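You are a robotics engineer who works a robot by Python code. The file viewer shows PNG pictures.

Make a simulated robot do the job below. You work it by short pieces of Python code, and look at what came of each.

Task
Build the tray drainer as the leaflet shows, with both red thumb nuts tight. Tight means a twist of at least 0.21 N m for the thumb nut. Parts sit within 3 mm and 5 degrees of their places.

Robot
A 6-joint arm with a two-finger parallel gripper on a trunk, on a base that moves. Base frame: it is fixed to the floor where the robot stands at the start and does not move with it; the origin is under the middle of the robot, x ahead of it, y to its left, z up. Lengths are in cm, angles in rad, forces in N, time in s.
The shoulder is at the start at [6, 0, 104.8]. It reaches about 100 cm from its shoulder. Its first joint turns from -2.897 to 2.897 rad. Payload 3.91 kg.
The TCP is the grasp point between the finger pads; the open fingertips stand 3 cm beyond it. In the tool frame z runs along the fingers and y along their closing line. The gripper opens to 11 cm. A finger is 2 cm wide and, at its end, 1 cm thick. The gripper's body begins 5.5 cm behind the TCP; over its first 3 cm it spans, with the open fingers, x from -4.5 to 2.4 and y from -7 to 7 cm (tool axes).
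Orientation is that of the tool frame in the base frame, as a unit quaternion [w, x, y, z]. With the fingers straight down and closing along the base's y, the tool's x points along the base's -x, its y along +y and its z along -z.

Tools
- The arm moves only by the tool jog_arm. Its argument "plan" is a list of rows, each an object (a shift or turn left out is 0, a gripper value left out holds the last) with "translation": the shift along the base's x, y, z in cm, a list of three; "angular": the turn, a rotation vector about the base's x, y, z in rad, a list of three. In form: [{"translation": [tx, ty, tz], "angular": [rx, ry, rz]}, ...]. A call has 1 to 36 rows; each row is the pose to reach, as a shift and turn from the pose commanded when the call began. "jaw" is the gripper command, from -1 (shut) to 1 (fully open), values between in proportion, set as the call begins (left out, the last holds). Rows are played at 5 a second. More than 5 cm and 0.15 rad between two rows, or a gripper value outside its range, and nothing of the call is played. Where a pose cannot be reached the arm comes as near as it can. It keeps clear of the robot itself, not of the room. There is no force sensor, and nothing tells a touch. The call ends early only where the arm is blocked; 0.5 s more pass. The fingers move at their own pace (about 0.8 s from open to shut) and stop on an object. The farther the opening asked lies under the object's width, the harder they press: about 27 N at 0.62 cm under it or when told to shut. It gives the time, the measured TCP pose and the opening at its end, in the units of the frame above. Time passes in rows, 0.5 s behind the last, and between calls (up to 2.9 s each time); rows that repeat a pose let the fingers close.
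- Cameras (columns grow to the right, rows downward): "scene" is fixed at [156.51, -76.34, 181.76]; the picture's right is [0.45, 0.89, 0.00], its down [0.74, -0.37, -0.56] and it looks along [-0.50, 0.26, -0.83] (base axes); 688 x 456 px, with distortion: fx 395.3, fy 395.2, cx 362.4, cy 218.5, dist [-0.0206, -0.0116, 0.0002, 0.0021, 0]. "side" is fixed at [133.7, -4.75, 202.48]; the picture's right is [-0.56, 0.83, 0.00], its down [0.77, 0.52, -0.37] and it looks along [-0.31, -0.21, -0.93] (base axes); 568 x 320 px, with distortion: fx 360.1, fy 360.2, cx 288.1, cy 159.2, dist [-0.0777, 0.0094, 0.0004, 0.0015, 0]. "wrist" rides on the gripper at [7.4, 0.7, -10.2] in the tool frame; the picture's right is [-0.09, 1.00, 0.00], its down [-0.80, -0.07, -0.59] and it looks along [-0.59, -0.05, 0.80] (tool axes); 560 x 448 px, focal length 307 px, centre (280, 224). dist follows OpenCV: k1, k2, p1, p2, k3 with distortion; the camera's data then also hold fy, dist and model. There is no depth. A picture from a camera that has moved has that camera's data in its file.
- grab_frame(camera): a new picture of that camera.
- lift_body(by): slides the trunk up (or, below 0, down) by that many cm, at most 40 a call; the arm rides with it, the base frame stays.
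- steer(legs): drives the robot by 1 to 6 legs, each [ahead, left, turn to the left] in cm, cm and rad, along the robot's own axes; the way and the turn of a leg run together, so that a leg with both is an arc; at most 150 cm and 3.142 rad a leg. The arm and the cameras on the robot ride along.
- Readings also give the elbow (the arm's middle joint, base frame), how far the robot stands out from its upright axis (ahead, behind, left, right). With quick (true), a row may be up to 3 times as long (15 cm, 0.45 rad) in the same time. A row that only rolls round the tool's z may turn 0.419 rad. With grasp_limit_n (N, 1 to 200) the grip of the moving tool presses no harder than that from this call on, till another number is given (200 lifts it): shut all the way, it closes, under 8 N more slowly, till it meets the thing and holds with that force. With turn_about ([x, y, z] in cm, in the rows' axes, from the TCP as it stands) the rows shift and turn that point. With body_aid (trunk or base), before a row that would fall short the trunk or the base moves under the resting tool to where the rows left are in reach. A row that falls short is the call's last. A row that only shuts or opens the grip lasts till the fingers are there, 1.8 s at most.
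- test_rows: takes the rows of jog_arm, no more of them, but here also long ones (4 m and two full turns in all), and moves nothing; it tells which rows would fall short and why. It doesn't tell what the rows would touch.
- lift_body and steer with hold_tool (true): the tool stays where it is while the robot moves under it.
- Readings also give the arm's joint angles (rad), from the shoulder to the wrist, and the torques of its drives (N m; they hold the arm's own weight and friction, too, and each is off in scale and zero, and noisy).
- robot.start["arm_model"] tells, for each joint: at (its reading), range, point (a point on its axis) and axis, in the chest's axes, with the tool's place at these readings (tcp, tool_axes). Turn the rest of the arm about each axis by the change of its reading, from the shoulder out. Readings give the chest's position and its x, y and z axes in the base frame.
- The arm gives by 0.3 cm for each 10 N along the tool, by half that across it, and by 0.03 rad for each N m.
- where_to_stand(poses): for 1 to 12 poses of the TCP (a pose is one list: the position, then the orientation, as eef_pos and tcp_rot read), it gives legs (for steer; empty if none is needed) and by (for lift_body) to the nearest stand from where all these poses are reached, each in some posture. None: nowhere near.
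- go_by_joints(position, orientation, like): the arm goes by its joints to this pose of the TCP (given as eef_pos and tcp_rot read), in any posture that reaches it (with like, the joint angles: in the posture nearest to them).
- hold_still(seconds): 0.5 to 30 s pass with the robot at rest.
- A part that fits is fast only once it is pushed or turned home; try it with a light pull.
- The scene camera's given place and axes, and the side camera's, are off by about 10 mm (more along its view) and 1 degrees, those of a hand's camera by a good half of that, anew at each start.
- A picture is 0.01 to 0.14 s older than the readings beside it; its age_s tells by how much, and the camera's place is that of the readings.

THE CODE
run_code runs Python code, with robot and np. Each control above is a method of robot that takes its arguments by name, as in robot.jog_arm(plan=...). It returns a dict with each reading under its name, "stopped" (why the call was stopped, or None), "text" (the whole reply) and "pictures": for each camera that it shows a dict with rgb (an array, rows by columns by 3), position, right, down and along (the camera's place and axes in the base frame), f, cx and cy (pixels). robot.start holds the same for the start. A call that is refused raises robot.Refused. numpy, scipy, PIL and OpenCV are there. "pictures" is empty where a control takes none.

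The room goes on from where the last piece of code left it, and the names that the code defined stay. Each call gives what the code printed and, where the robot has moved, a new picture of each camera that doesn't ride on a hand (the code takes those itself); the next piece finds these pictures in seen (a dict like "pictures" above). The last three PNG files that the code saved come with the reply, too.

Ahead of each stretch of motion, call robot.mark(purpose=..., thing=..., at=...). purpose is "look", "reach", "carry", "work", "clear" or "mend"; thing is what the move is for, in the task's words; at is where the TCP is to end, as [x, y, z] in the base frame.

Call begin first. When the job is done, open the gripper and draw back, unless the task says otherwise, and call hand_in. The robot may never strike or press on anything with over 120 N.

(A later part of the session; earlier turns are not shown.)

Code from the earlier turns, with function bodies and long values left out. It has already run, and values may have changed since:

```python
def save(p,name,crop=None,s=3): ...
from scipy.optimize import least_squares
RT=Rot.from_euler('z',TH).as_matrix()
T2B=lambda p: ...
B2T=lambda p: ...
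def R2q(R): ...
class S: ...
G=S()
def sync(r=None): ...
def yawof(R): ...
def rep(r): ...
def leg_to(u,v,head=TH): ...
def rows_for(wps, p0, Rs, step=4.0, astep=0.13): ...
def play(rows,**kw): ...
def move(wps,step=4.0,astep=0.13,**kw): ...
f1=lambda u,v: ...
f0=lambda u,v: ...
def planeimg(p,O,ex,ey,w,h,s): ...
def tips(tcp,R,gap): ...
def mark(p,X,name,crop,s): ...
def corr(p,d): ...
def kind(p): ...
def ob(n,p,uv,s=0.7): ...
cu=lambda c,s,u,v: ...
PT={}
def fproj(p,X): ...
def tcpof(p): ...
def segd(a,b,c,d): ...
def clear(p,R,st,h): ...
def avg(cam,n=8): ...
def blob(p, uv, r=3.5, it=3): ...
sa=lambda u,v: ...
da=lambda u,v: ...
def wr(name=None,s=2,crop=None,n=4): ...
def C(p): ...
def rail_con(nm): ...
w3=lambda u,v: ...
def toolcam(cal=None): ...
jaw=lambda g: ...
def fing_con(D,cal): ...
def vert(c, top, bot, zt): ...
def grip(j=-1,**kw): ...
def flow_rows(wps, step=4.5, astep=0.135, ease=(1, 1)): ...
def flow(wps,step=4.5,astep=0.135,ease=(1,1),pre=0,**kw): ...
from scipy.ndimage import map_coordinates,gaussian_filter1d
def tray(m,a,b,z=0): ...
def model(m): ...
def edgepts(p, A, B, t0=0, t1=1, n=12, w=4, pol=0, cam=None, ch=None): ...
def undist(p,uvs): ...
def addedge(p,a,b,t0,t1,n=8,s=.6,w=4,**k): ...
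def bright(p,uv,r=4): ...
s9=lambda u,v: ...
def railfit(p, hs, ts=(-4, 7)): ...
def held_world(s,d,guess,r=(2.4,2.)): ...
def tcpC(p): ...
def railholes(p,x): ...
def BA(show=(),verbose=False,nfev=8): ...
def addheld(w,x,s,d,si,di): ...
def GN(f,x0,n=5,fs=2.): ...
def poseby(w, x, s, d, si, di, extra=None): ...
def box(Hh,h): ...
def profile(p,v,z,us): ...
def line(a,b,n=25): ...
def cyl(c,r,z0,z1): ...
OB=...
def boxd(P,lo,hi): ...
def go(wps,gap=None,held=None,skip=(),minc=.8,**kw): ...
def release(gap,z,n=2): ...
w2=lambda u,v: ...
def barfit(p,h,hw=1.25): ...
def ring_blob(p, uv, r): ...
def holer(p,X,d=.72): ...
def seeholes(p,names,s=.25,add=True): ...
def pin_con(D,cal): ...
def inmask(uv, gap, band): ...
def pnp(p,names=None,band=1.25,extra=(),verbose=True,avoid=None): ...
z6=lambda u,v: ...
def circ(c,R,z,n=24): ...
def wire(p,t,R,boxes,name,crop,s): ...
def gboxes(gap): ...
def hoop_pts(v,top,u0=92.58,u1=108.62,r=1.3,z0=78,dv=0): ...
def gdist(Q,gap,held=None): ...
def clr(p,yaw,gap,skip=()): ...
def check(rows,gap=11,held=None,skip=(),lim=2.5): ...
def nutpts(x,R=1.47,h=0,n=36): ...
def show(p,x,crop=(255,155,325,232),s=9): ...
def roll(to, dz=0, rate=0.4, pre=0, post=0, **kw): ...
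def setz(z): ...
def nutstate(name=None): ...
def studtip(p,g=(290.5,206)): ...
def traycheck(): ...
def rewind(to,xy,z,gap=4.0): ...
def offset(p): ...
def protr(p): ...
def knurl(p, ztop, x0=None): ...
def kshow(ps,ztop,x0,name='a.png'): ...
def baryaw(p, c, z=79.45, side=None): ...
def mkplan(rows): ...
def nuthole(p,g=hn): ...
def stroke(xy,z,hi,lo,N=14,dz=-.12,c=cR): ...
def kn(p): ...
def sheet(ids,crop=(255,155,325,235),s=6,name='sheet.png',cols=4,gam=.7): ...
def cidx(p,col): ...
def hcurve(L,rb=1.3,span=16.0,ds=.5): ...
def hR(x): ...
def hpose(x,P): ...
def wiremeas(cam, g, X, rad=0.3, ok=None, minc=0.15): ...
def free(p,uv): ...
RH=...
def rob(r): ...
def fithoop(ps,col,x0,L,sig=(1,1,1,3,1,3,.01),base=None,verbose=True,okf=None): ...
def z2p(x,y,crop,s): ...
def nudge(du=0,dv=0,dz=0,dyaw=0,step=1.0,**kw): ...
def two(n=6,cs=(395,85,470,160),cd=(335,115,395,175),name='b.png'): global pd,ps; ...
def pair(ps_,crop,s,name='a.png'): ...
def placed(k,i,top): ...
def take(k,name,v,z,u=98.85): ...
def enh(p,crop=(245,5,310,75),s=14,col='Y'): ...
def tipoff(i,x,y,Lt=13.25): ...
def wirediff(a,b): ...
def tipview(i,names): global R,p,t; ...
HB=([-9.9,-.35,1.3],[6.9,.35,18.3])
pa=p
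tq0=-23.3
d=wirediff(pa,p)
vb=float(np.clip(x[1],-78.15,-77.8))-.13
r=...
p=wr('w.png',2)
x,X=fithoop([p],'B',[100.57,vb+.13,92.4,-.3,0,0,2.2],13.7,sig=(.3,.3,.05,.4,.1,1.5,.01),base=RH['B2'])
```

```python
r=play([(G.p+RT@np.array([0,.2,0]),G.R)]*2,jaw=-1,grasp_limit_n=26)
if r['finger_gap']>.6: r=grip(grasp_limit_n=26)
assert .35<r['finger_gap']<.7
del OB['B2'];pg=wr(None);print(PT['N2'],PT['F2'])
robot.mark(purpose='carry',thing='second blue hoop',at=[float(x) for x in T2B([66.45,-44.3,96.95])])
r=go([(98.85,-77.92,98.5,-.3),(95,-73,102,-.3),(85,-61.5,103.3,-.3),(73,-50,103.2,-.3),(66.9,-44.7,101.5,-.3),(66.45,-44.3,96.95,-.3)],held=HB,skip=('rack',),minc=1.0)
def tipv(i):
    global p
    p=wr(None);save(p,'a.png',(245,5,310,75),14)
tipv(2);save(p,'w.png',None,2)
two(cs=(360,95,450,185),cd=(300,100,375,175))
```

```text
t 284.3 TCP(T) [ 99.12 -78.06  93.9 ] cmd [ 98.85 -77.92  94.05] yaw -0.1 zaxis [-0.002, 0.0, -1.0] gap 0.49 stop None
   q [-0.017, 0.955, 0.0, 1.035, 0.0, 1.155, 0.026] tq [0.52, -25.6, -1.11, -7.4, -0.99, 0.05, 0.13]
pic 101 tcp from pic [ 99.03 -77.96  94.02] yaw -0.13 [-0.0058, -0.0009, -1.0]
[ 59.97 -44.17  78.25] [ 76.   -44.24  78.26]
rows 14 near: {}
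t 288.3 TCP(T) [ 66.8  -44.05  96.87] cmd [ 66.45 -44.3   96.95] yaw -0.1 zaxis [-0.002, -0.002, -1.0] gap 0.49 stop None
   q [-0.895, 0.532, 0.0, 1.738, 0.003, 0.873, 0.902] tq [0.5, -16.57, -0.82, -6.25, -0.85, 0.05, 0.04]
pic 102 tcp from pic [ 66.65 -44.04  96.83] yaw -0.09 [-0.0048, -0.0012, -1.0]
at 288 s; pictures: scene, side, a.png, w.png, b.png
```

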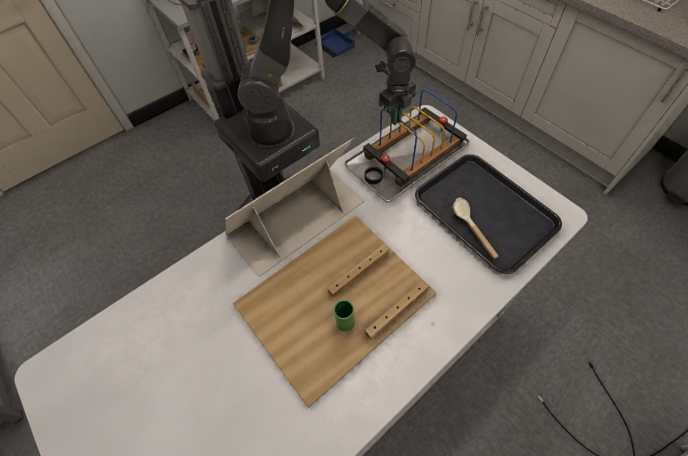

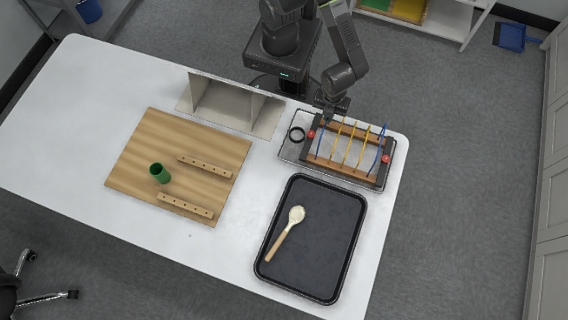

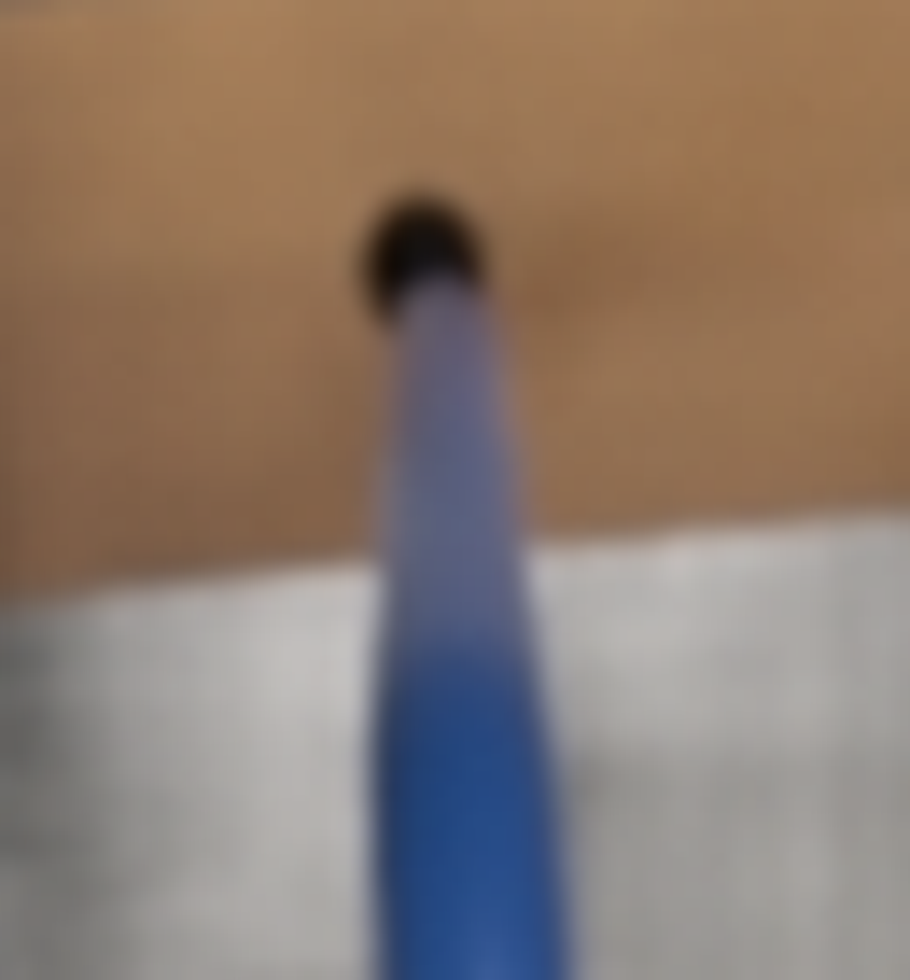

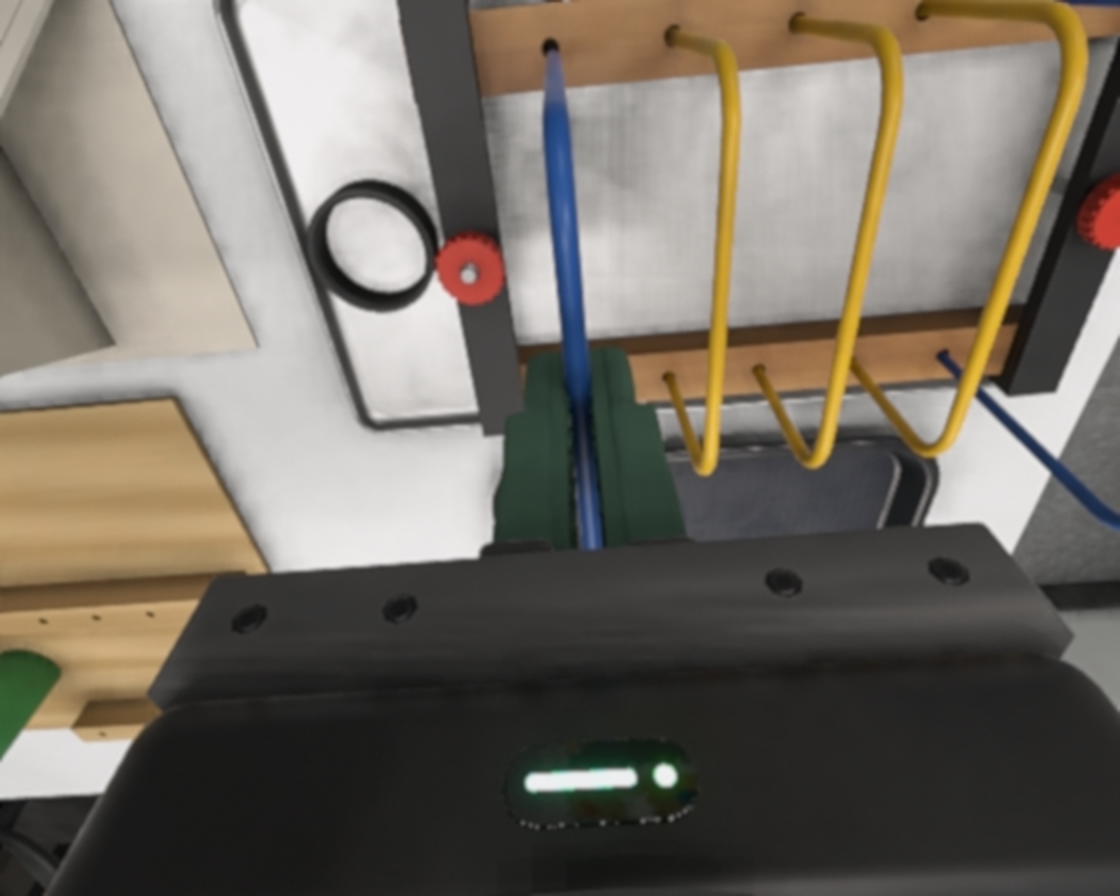

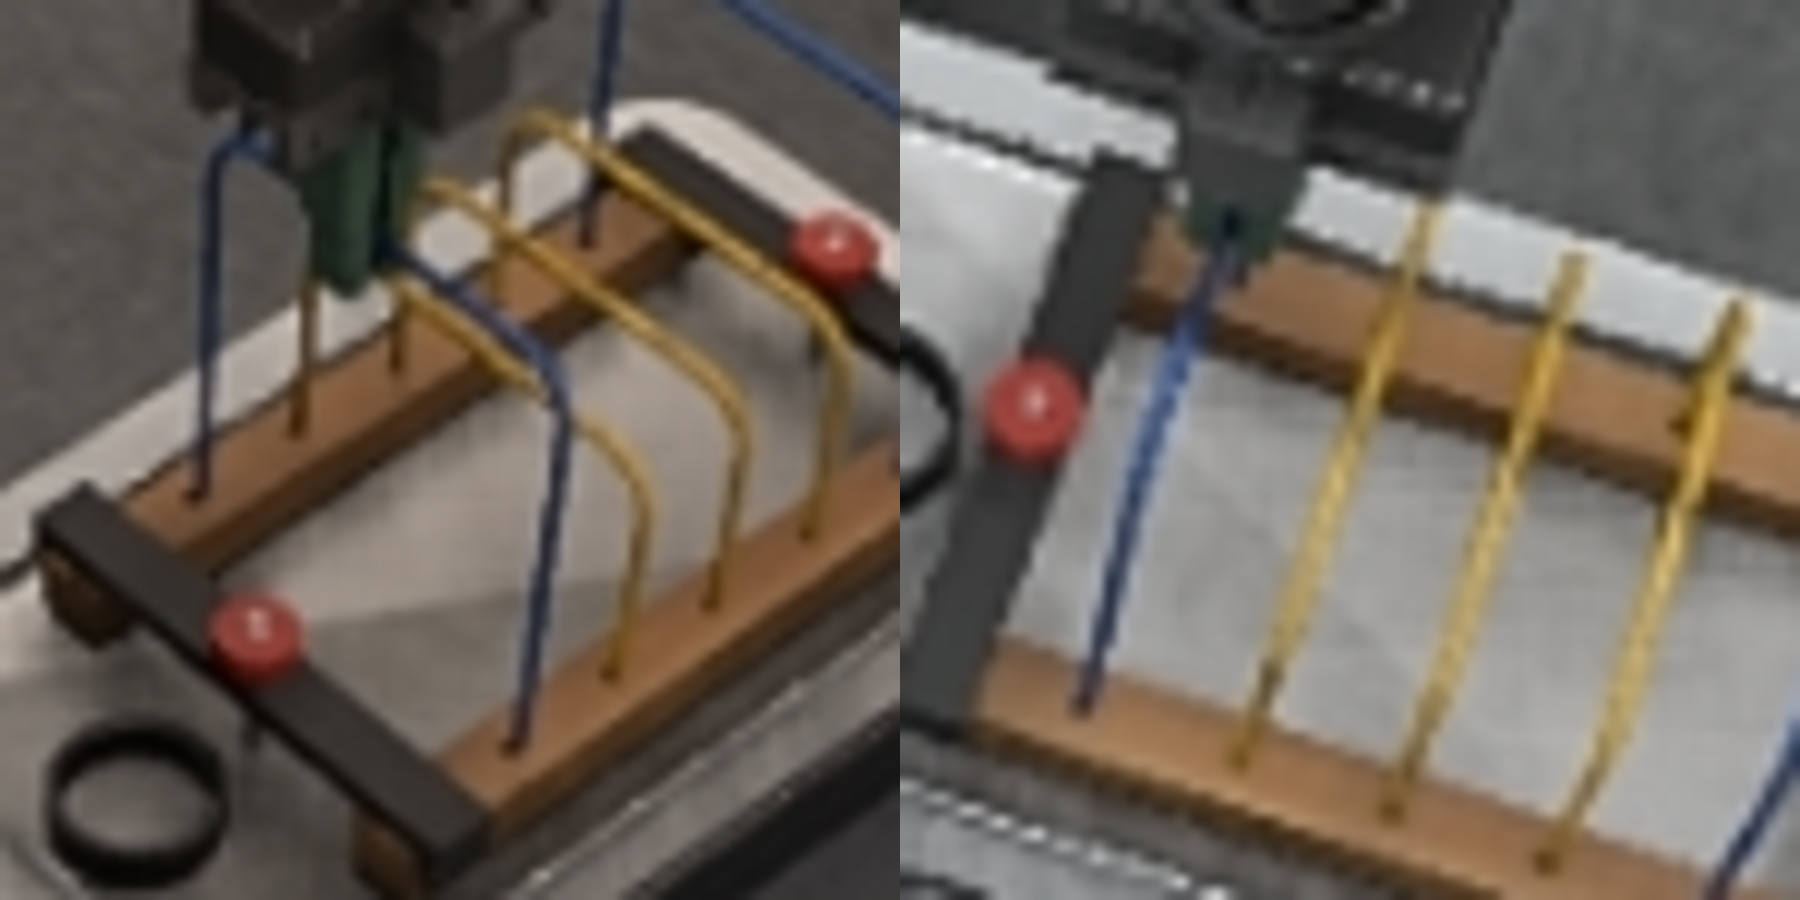

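```python
nudge(-.2,-.08,-.05)
tipv(2)
```

```text
t 289.0 TCP(T) [ 66.5  -44.34  96.8 ] cmd [ 66.25 -44.38  96.9 ] yaw -0.1 zaxis [-0.002, -0.002, -1.0] gap 0.49 stop None
   q [-0.897, 0.527, 0.0, 1.749, 0.003, 0.867, 0.904] tq [0.09, -15.88, -1.32, -5.95, -0.88, -0.1, 0.13]
pic 103 tcp from pic [ 66.5  -44.27  96.82] yaw -0.13 [-0.0043, -0.0017, -1.0]
at 289 s; pictures: scene, side, a.png
```

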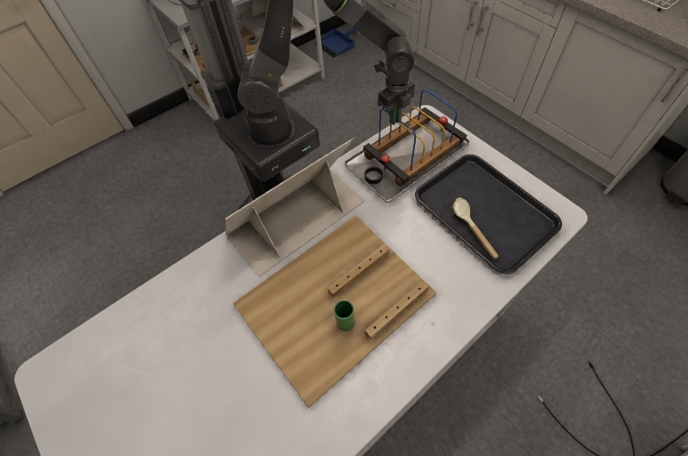

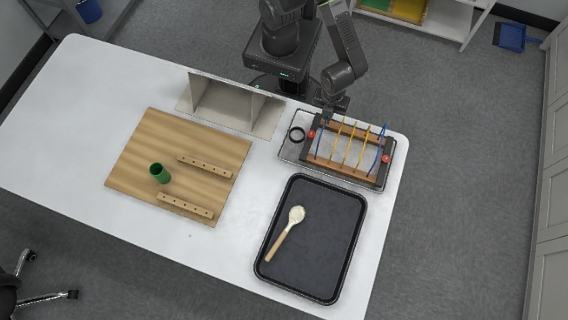

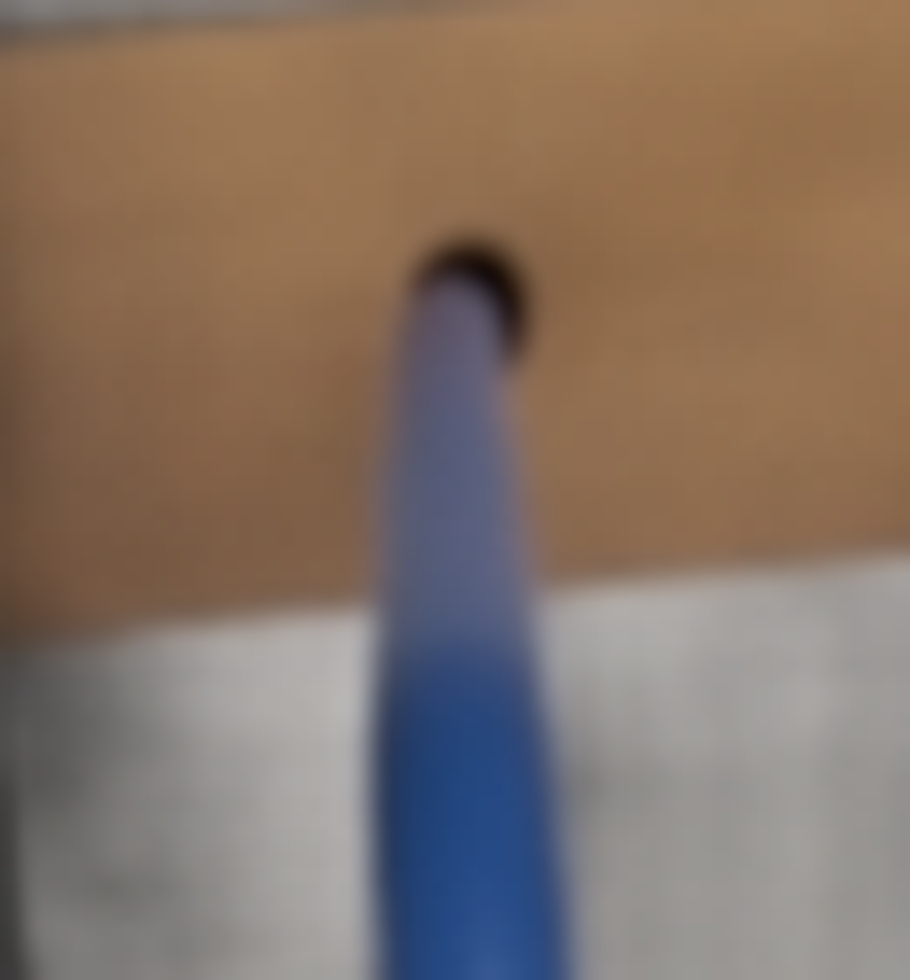

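```python
pa=p;tq0=-16.2
rows=[(G.p+RT@np.array([-.02,.06,dz]),G.R) for dz in(-.15,-.5,-.9,-1.35)]
r=play(rows)
tipv(2);d=wirediff(pa,p);print('diff',d,'load',r['joint torques'][1]-tq0)
if d<2.5 and r['joint torques'][1]-tq0<1.6:
    robot.mark(purpose='work',thing='second blue hoop',at=[float(x) for x in T2B([66.25,-44.32,93.85])])
    r=nudge(0,0,-1.7,step=.6)
    tipv(2);print('diff',wirediff(pa,p),'load',r['joint torques'][1]-tq0)
two(cs=(360,95,450,185),cd=(300,100,375,175))
```

```text
t 290.1 TCP(T) [ 66.35 -44.33  95.53] cmd [ 66.23 -44.32  95.55] yaw -0.1 zaxis [-0.002, 0.0, -1.0] gap 0.49 stop None
   q [-0.901, 0.55, 0.0, 1.763, 0.003, 0.831, 0.908] tq [0.6, -16.29, -0.78, -5.56, -0.75, 0.0, 0.04]
pic 104 tcp from pic [ 66.15 -44.35  95.46] yaw -0.22 [-0.0026, -0.0004, -1.0]
diff 0.8778823018074036 load -0.08999999999999986
t 291.0 TCP(T) [ 66.47 -44.31  94.08] cmd [ 66.23 -44.32  93.85] yaw -0.1 zaxis [-0.002, 0.002, -1.0] gap 0.49 stop None
   q [-0.899, 0.579, 0.0, 1.772, 0.005, 0.792, 0.904] tq [1.02, -13.33, -0.83, -3.2, -0.29, -0.09, -0.02]
pic 105 tcp from pic [ 66.35 -44.22  94.12] yaw -0.11 [-0.0045, 0.0005, -1.0]
diff 1.0677986145019531 load 2.869999999999999
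at 291 s; pictures: scene, side, a.png, b.png
```

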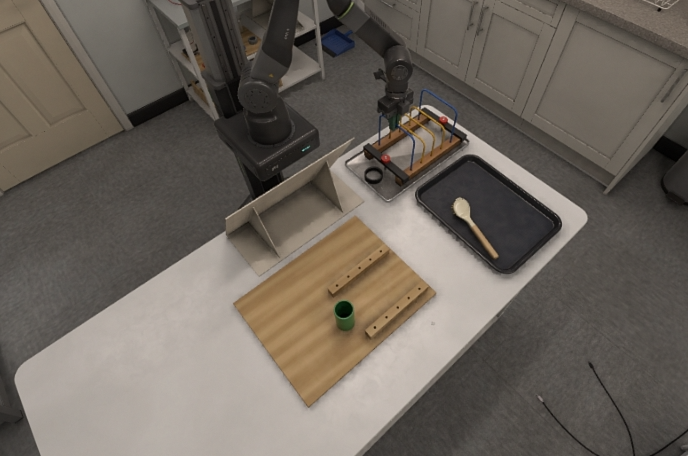

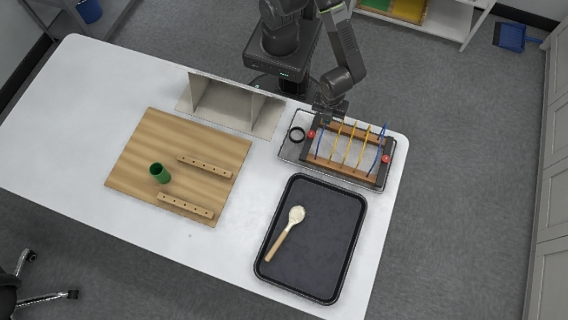

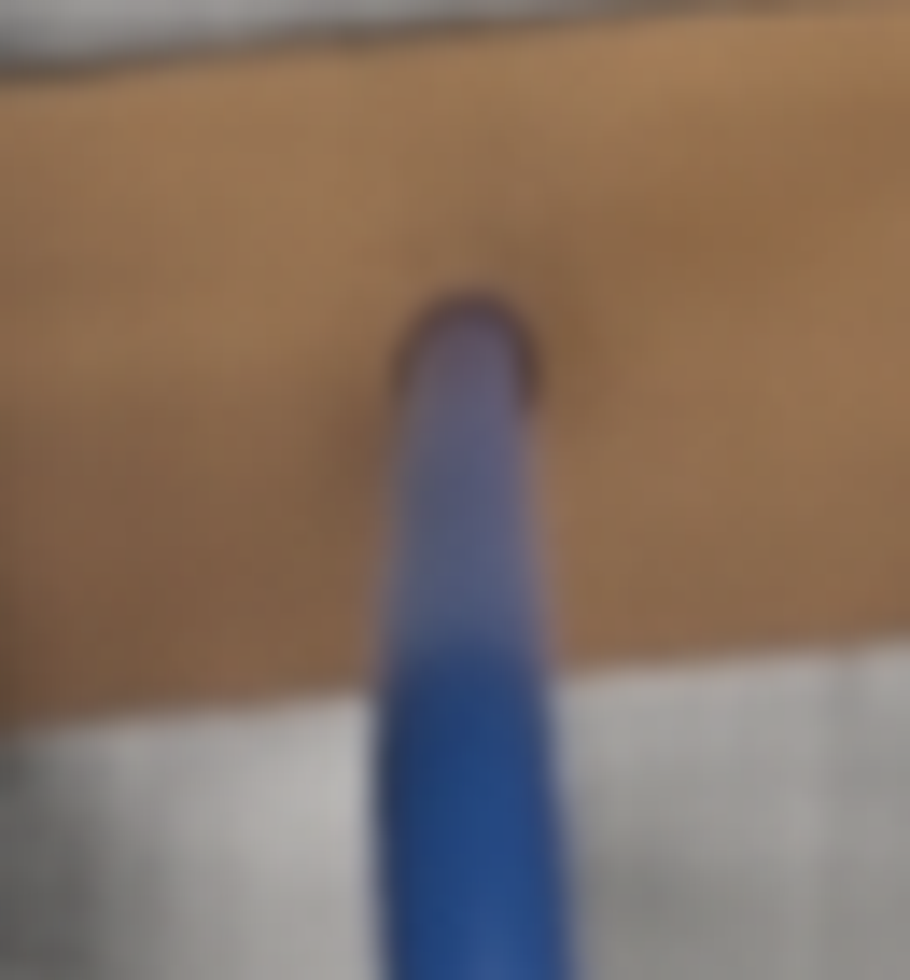

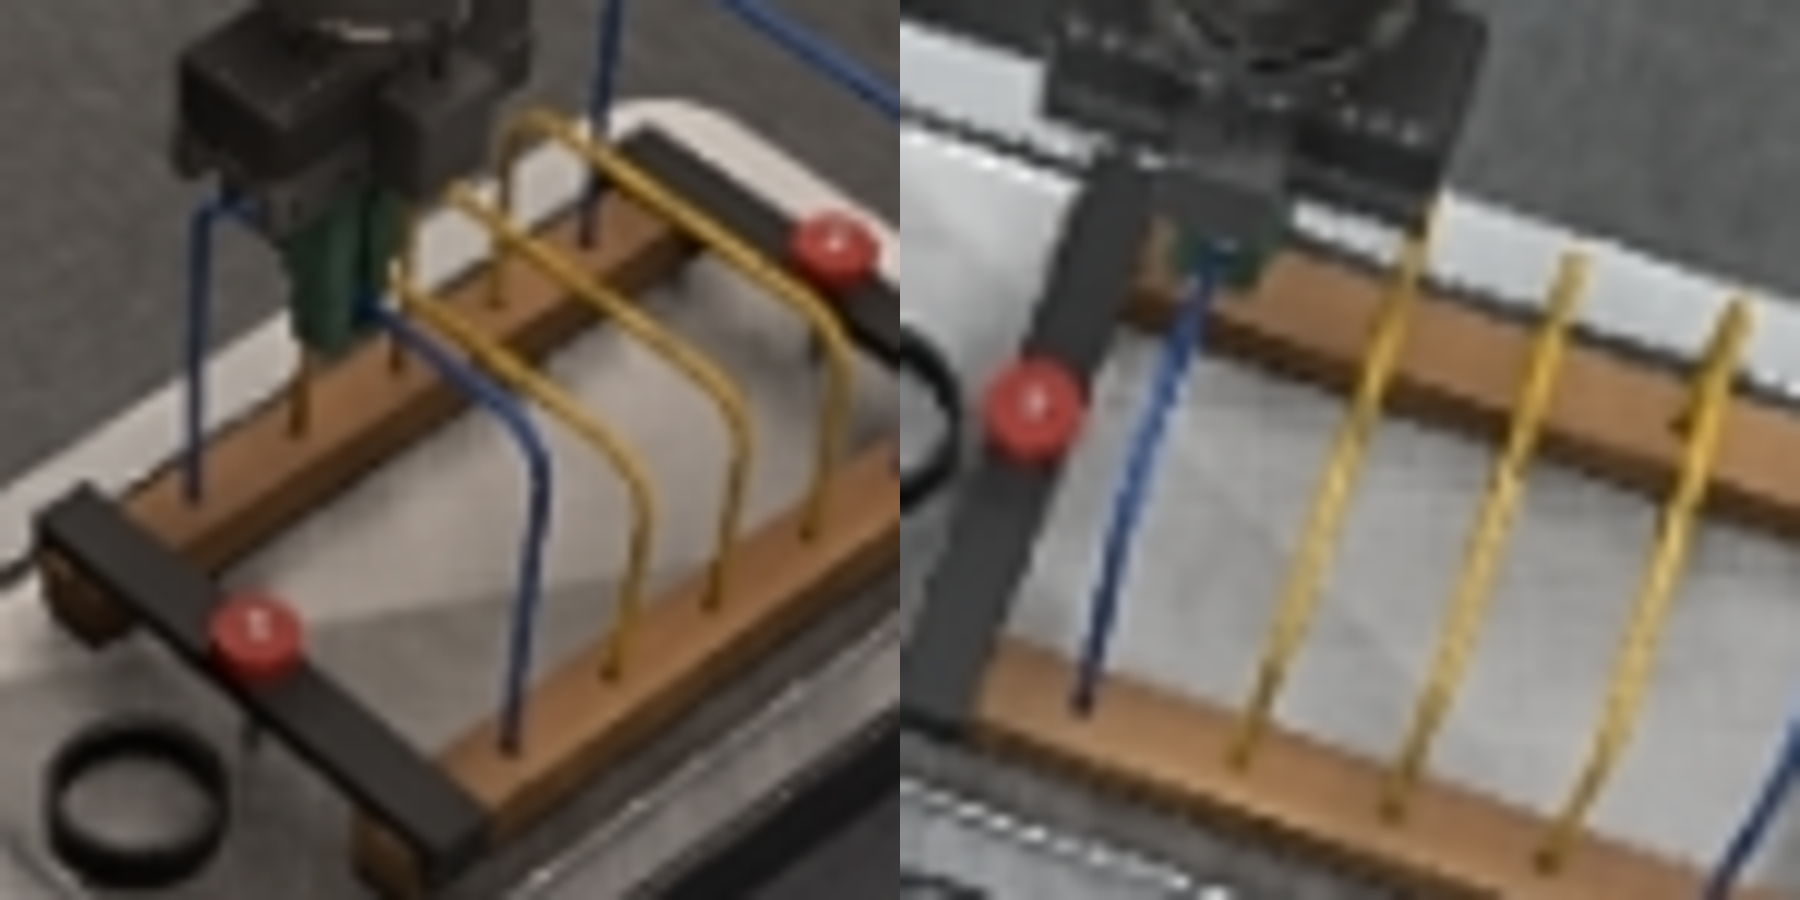

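```python
def edge_at(g,U,N,w=4,pol=0):
    s=np.arange(-w,w+.01,.25);pts=U+s[:,None]*N;T=np.array([-N[1],N[0]])
    if pts.min()<1 or pts[:,0].max()>g.shape[1]-2 or pts[:,1].max()>g.shape[0]-2: return None
    v=np.mean([map_coordinates(g,(pts+k*T)[:,::-1].T,order=1) for k in(-.7,0,.7)],0)
    d=np.gradient(np.convolve(np.pad(v,2,'edge'),np.ones(5)/5,'valid'))*4*(pol or 1)
    if not pol: d=np.abs(d)
    k=int(np.argmax(d))
    if k<2 or k>len(s)-3: return None
    ww=np.clip(d-.5*d[k],0,None)*(np.abs(s-s[k])<2.5)
    return U+N*(ww*s).sum()/ww.sum(),d[k]
def ringfit(ids,x0,zf=75.33):
    x=np.array(x0,float);A=np.arange(0,6.28,.15)
    def P(y,a,inner,top): 
        r=y[2] if inner else y[3]
        return T2B(np.array([y[0]+r*np.cos(a),y[1]+r*np.sin(a),y[4] if top else zf]))
    for it in range(3):
        obs=[]
        for i in ids:
            p=G.pics[i];cam=C(p);g=(p['rgb'].astype('f4').mean(-1)/255)**1.*255;cp=B2T(cam['position']);red=p['rgb'][...,0].astype('f4')-p['rgb'][...,1]
            for a in A:
                e=np.array([np.cos(a),np.sin(a)]);facing=e@(cp[:2]-x[:2]-e*x[2])>0
                for inner in(0,1):
                    top=(facing if inner else not facing)
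                    U=fproj(cam,P(x,a,inner,top));T=fproj(cam,P(x,a+.02,inner,top))-U;N=np.array([T[1],-T[0]]);N/=np.linalg.norm(N)
                    if N@(U-fproj(cam,T2B([x[0],x[1],x[4] if top else zf])))<0: N=-N
                    if not free(p,U): continue
                    m=edge_at(g,U,N,3.5 if it==0 else 2.5,-1 if inner else 1)
                    if m is None or m[1]<22: continue
                    obs.append((i,cam,a,inner,top,m[0],N))
        def f(y): return np.r_[(y-x0)/np.array([1,1,1,1,1]),rob(np.array([(fproj(cam,P(y,a,inner,top))-U)@N for i,cam,a,inner,top,U,N in obs])/.3)*.3]
        s=least_squares(f,x);x=s.x
    print(ids,np.round(x,2),'n',len(obs),'rms %.2f'%np.sqrt(np.mean(s.fun[5:]**2)));return x,obs
for ids in([60],[90],[92],[102],[104],[105]): ringfit(ids,[67.85,-54.3,2.7,3.2,77.0])
xr,obs=ringfit([60,90,91,92,93,102,103,104,105],[67.85,-54.3,2.7,3.2,77.0])
def circp(c,r,z,n=40): a=np.linspace(0,6.283,n);return T2B(np.c_[c[0]+r*np.cos(a),c[1]+r*np.sin(a),0*a+z])
mark(C(G.pics[105]),np.r_[circp(xr,xr[2],xr[4]),circp(xr,xr[3],xr[4]),circp(xr,xr[2],75.33)],'a.png',(130,70,260,180),8);
```

```text
[60] [ 67.98 -54.33   2.71   3.18  77.11] n 48 rms 0.24
code126:10: RuntimeWarning: invalid value encountered in divide
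  return U+N*(ww*s).sum()/ww.sum(),d[k]
[90] [ 67.89 -54.13   2.7    3.16  77.03] n 66 rms 0.40
[92] [ 67.93 -54.17   2.72   3.18  77.06] n 63 rms 0.38
[102] [ 67.95 -54.28   2.74   3.17  77.01] n 74 rms 0.16
[104] [ 67.88 -54.31   2.73   3.17  77.  ] n 74 rms 0.18
[105] [ 67.98 -54.19   2.73   3.17  77.  ] n 74 rms 0.19
[60, 90, 91, 92, 93, 102, 103, 104, 105] [ 67.96 -54.25   2.71   3.19  76.98] n 608 rms 0.48
at 291 s; pictures: a.png
```

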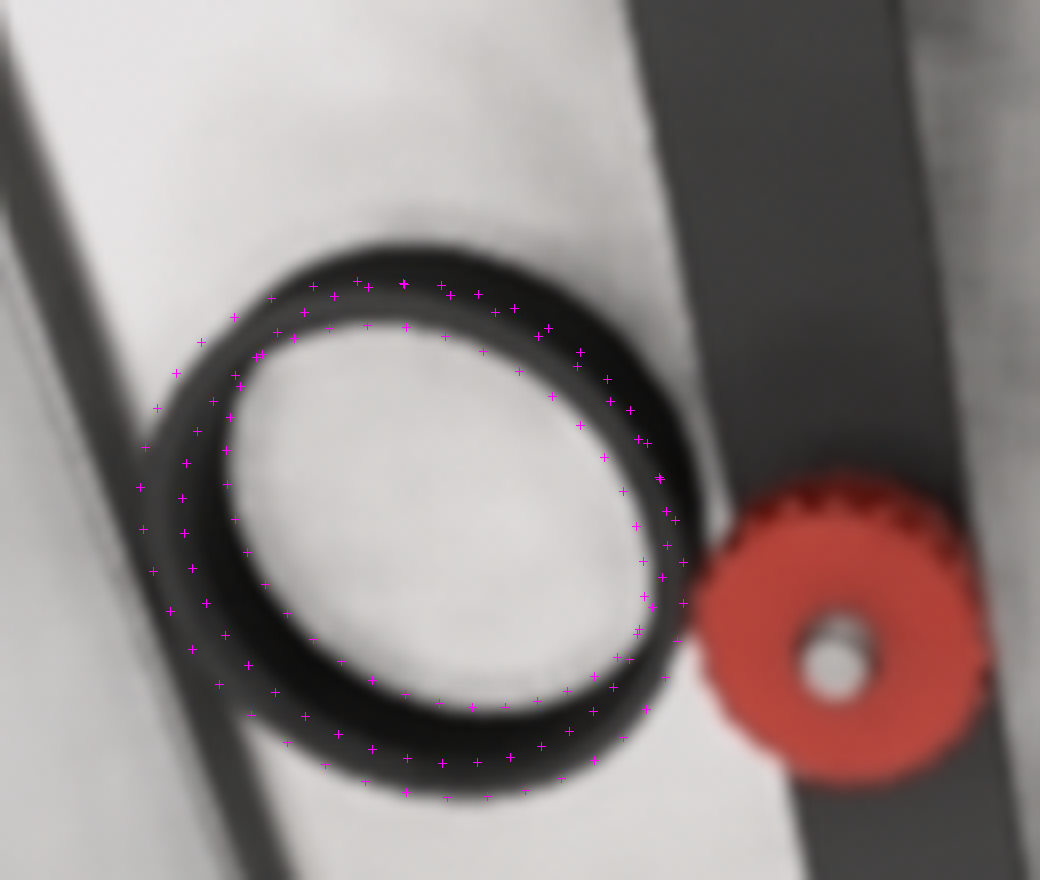

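```python
def green(p):
    a=p['rgb'].astype('f4');return (a[...,1]-(a[...,0]*.8+a[...,2]*.2))
def cupfit(cams,x0,sig,zb=None,verbose=True,okf=None):
    # x: u, v, r, zbottom, ztop, tilt_u, tilt_v (cm at the foot); silhouette of a cylinder
    x0=np.array(x0,float);x=x0.copy();A=np.arange(0,6.28,.15)
    def P(y,a,h): return T2B(np.array([y[0]+y[2]*np.cos(a)+y[5]*(1-h),y[1]+y[2]*np.sin(a)+y[6]*(1-h),y[3]+(y[4]-y[3])*h]))
    for it in range(4):
        obs=[]
        for p in cams:
            cam=C(p);g=green(p);cp=B2T(cam['position']);d=cp[:2]-x[:2];a0=np.arctan2(d[1],d[0]);da=np.arccos(x[2]/np.linalg.norm(d))
            L=[(a,0 if abs((a-a0+np.pi)%(2*np.pi)-np.pi)<da else 1,1) for a in A]+[(a0+s*da,h,0) for s in(-1,1) for h in np.linspace(.05,.95,12)]
            for a,h,rim in L:
                U=fproj(cam,P(x,a,h));T=(fproj(cam,P(x,a+.02,h)) if rim else fproj(cam,P(x,a,h+.02)))-U;N=np.array([T[1],-T[0]]);N/=np.linalg.norm(N)
                if N@(U-fproj(cam,T2B([x[0]+x[5]*(1-h),x[1]+x[6]*(1-h),x[3]+(x[4]-x[3])*h])))<0: N=-N
                if not free(p,U) or (okf and not okf(p,U,h)): continue
                m=edge_at(g,U,N,5 if it==0 else 3,-1)
                if m is None or m[1]<4: continue
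                obs.append((cam,a,h,m[0],N))
        def f(y): return np.r_[(y-x0)/np.array(sig),rob(np.array([(fproj(cam,P(y,a,h))-U)@N for cam,a,h,U,N in obs])/.4)*.3]
        s=least_squares(f,x);x=s.x
    if verbose: print(np.round(x,2),'n',len(obs),'rms %.2f'%np.sqrt(np.mean(s.fun[7:]**2)))
    return x
for ids in([82],[88],[100],[82,88,94,100]): xc=cupfit([G.pics[i] for i in ids],[101.3,-94.93,2.6,75.75,85.2,0,0],[1,1,.3,.01,.5,.001,.001])
mark(C(G.pics[100]),np.r_[circp(xc,xc[2],xc[3]),circp(xc,xc[2],xc[4])],'b.png',(20,110,170,240),8)
placed('P2',2,92.8)
print(gboxes(6.5))
for z in(85.2,88,92): print(clr(T2B([67.85,-54.3,z])*0+[67.85,-54.3,z],0,6.6,skip=('ring',))[:6])
L=OB['leaflet'];print(L.min(0),L.max(0))
```

```text
[101.43 -95.04   2.54  75.75  85.03  -0.    -0.  ] n 58 rms 0.18
[101.49 -95.11   2.57  75.75  85.03  -0.    -0.  ] n 42 rms 0.13
[101.44 -95.13   2.54  75.75  85.03   0.     0.  ] n 66 rms 0.11
[101.44 -95.1    2.53  75.75  85.07   0.    -0.  ] n 217 rms 0.29
{'f1': ([-1, 3.25, 0], [1, 4.25, 3]), 'f2': ([-1, -4.25, 0], [1, -3.25, 3]), 'f1u': ([-1, 3.25, -5.5], [1, 4.75, 0.1]), 'f2u': ([-1, -4.75, -5.5], [1, -3.25, 0.1]), 'body': ([-2.4, -5.45, -11], [2.4, 5.45, -5.5]), 'block': ([-4.5, -1.8, -10], [0, 1.8, -5.5]), 'cam': ([6.5, -1.5, -15], [10.6, 1.9, -10.2]), 'brk': ([2, -1.2, -16], [8, 1.4, -11]), 'flange': ([-3.8, -3.8, -14], [3.8, 3.8, -10]), 'wrist': ([-4.8, -4.8, -26], [4.8, 4.8, -14])}
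[(1.61, 'studR', 'f1'), (2.8, 'barR', 'f1'), (3.35, 'leaflet', 'body'), (3.81, 'studR', 'f1u'), (4.01, 'leaflet', 'wrist'), (4.33, 'P2', 'body')]
[(3.35, 'leaflet', 'body'), (3.86, 'studR', 'f1'), (4.16, 'leaflet', 'wrist'), (4.27, 'leaflet', 'f2u'), (4.39, 'P2', 'body'), (4.99, 'P2', 'f1u')]
[(3.35, 'leaflet', 'body'), (4.0, 'leaflet', 'f2u'), (4.99, 'P2', 'f1u'), (5.01, 'leaflet', 'f2'), (5.15, 'leaflet', 'flange'), (5.55, 'P2', 'f1')]
[  55.5 -105.2   75. ] [ 73.3 -63.1 101.4]
at 291 s; pictures: b.png
```

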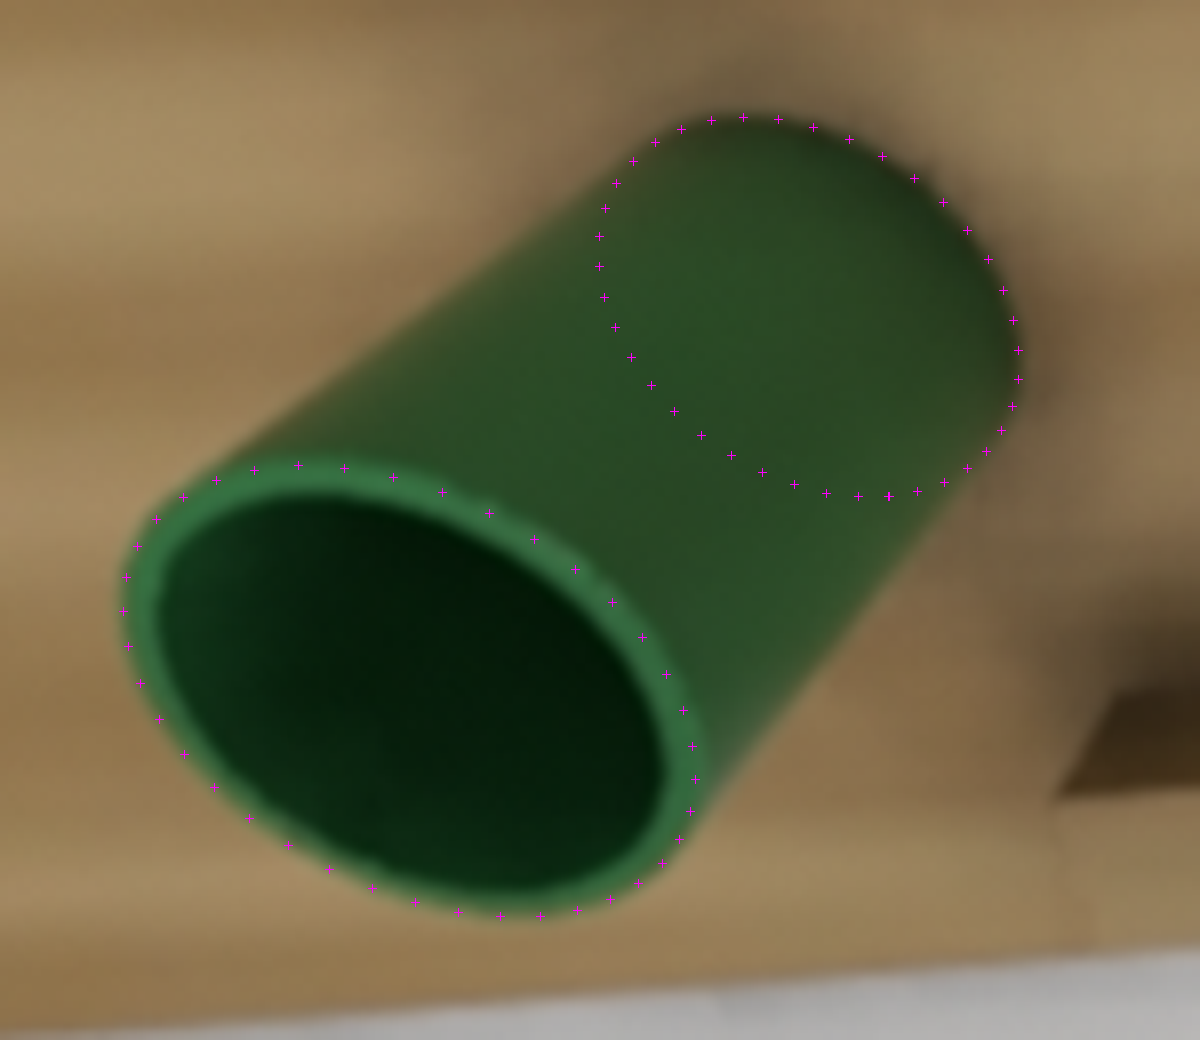

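```python
OB['cup']=cyl((101.4,-95.08),2.6,75.75,85.1)
robot.mark(purpose='clear',thing='second blue hoop',at=[float(x) for x in T2B([66.3,-44.35,98])])
release(2.6,94.15,n=1)
robot.mark(purpose='reach',thing='green cup',at=[float(x) for x in T2B([101.2,-95.15,85.6])])
r=go([(66.25,-44.35,97.6,-.3),(75,-49,99,-.3),(90,-69,96.5,-.3),(99.5,-90,92.5,-.3),(101.2,-95.1,89.3,-.3),(101.2,-95.15,85.6,-.3)],gap=7.5,jaw=jaw(7.5),minc=.6)
p=wr('w.png',2)
xc=cupfit([p],[101.4,-95.08,2.56,75.75,85.1,0,0],[1,1,.1,.01,.2,.001,.001])
two(cs=(350,80,475,205),cd=(280,105,405,200))
```

```text
t 291.8 TCP(T) [ 66.55 -44.31  94.01] cmd [ 66.23 -44.32  94.15] yaw -0.1 zaxis [0.005, -0.005, -1.0] gap 2.56 stop None
   q [-0.902, 0.581, 0.0, 1.772, -0.007, 0.791, 0.916] tq [-0.05, -16.34, -1.16, -4.82, -0.78, -0.07, 0.13]
rows 18 near: {('cup', 'f1'): (1.1, 17), ('cup', 'f2'): (1.2, 16), ('cup', 'f1u'): (1.2, 17), ('cup', 'f2u'): (1.3, 17)}
t 296.6 TCP(T) [101.42 -95.13  85.52] cmd [101.2  -95.15  85.6 ] yaw -0.1 zaxis [-0.002, -0.002, -1.0] gap 7.52 stop None
   q [0.237, 1.19, 0.0, 0.803, -0.002, 1.148, -0.229] tq [0.21, -29.04, -1.24, -7.52, -0.96, -0.09, 0.08]
pic 106 tcp from pic [101.25 -95.13  85.41] yaw -0.09 [-0.0026, -0.0003, -1.0]
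[101.32 -94.99   2.57  75.75  84.99   0.    -0.  ] n 65 rms 0.17
at 297 s; pictures: scene, side, w.png, b.png
```

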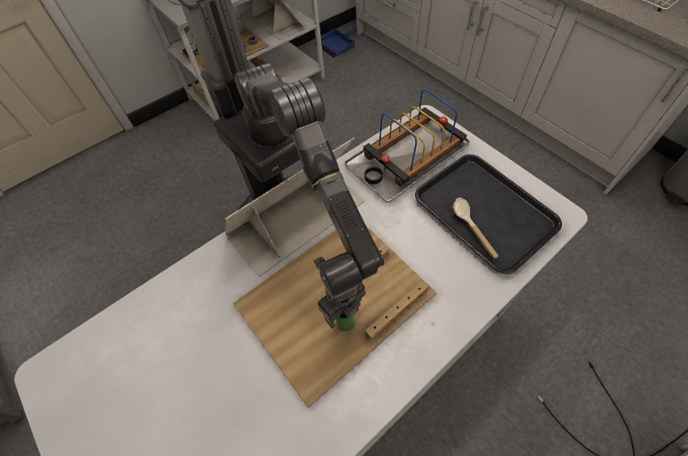

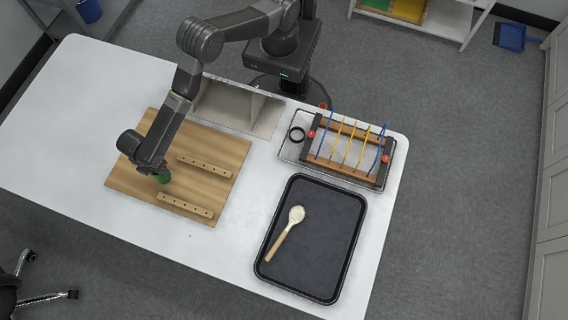

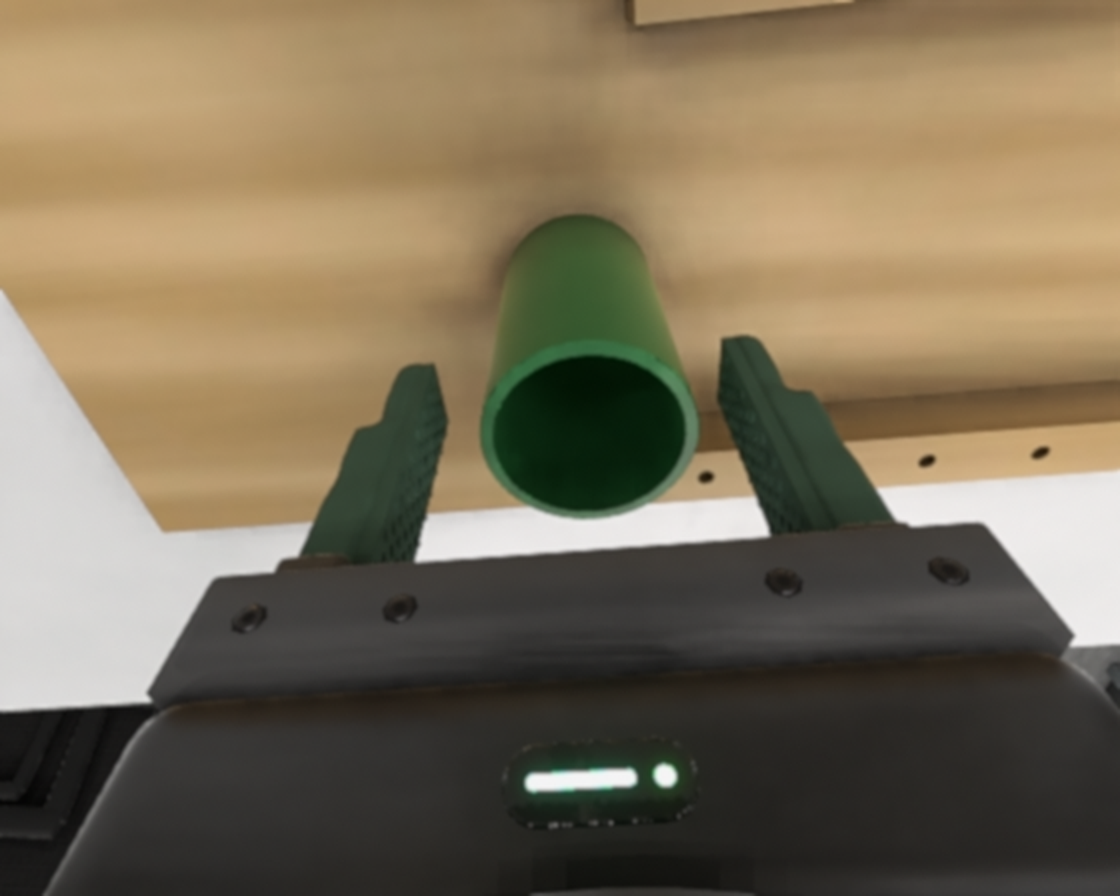

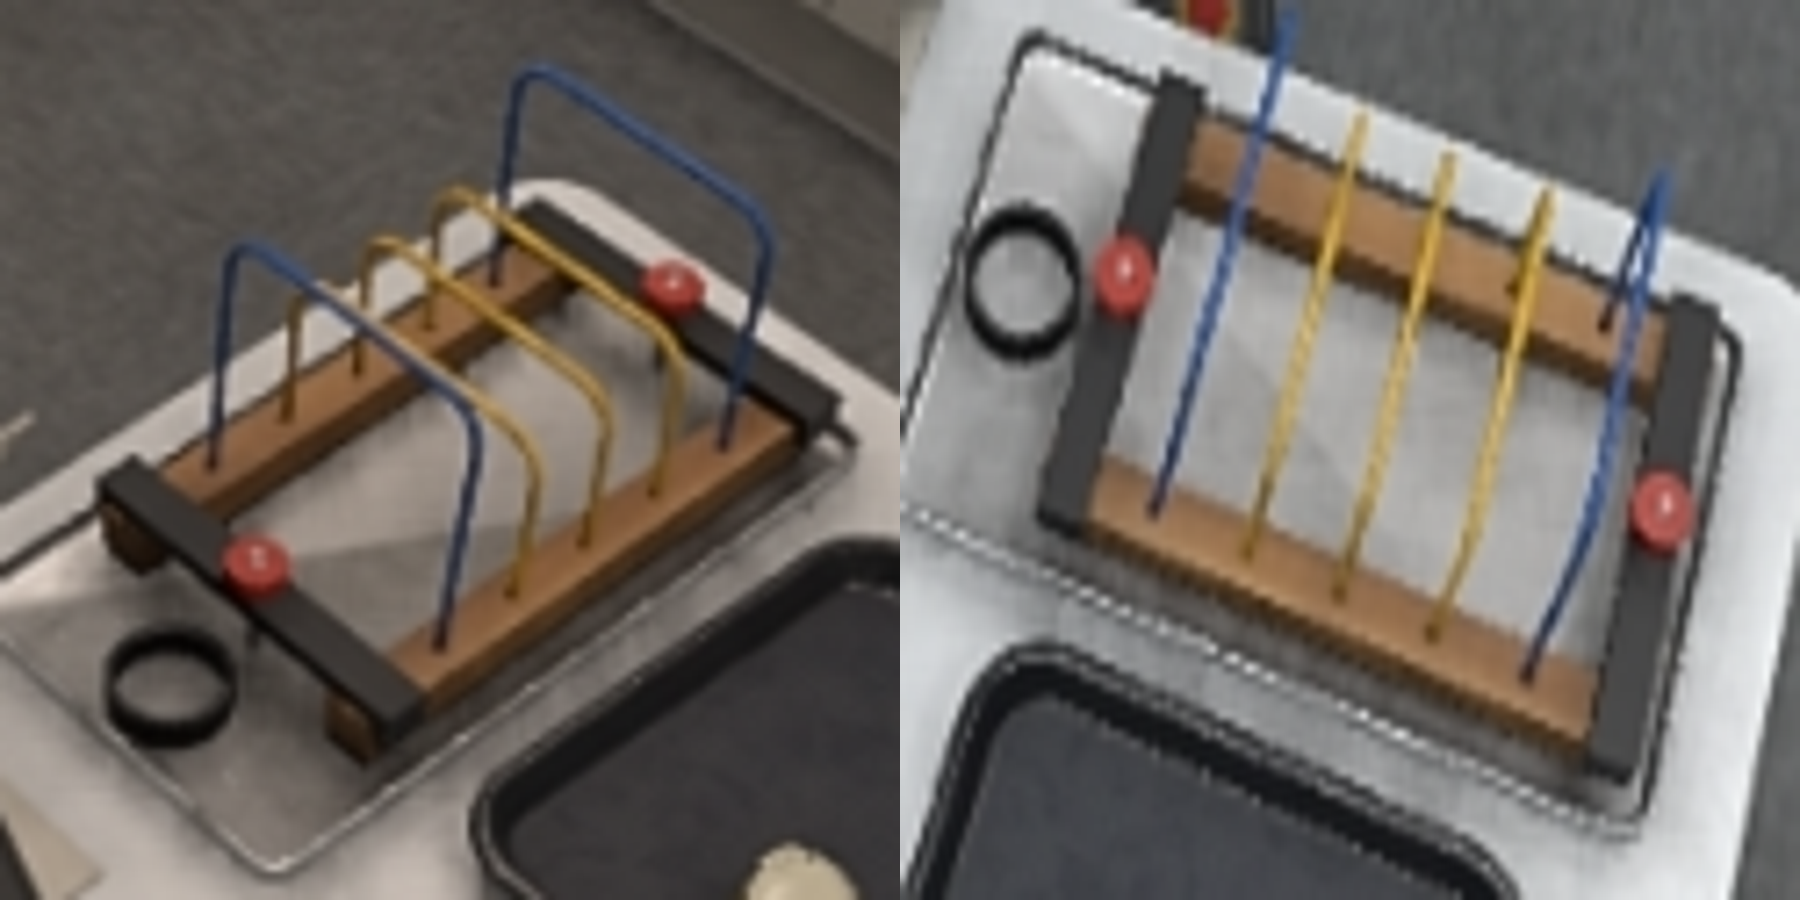

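```python
r=grip(grasp_limit_n=16);print(r['finger_gap'])
assert 4.8<r['finger_gap']<5.4
pg=wr(None);xg=cupfit([pg],[101.3,-95.1,2.57,75.75,85.0,0,0],[1,1,.05,.01,.2,.1,.1],okf=lambda p,U,h:h<.6 or U[1]>240)
del OB['cup']
HC=([-2.6,-2.6,.4],[2.6,2.6,9.8])
robot.mark(purpose='carry',thing='green cup',at=[float(x) for x in T2B([67.85,-54.35,87.4])])
r=go([(101.1,-95,89,-.3),(97.5,-87,93,-.3),(88,-66,93,-.3),(80.5,-55.6,92.3,-.3),(71,-54.3,90.8,-.3),(67.95,-54.35,89,-.3),(67.85,-54.35,87.4,-.3)],held=HC,skip=('ring',),minc=1.0)
p=wr('w.png',2);save(p,'a.png',(220,70,360,210),7)
two(cs=(345,135,410,200),cd=(270,95,330,155))
```

```text
t 298.1 TCP(T) [101.51 -95.09  85.47] cmd [101.2  -95.15  85.6 ] yaw -0.1 zaxis [-0.002, -0.002, -1.0] gap 5.11 stop None
   q [0.236, 1.19, 0.0, 0.801, -0.003, 1.15, -0.227] tq [-0.11, -28.59, -1.12, -7.17, -1.04, -0.06, 0.07]
5.11
pic 107 tcp from pic [101.41 -95.14  85.54] yaw -0.10 [-0.0038, -0.004, -1.0]
[101.45 -95.16   2.59  75.75  85.04  -0.    -0.01] n 40 rms 0.10
rows 16 near: {('barR', 'held'): (1.8, 15)}
t 302.3 TCP(T) [ 68.11 -54.25  87.37] cmd [ 67.85 -54.35  87.4 ] yaw -0.1 zaxis [-0.001, -0.004, -1.0] gap 5.11 stop None
   q [-0.695, 0.674, 0.0, 1.939, -0.002, 0.532, 0.703] tq [0.89, -16.41, -1.16, -3.25, -0.54, -0.03, 0.08]
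pic 108 tcp from pic [ 68.12 -54.18  87.44] yaw -0.08 [-0.0023, -0.0023, -1.0]
at 302 s; pictures: scene, side, w.png, a.png, b.png
```

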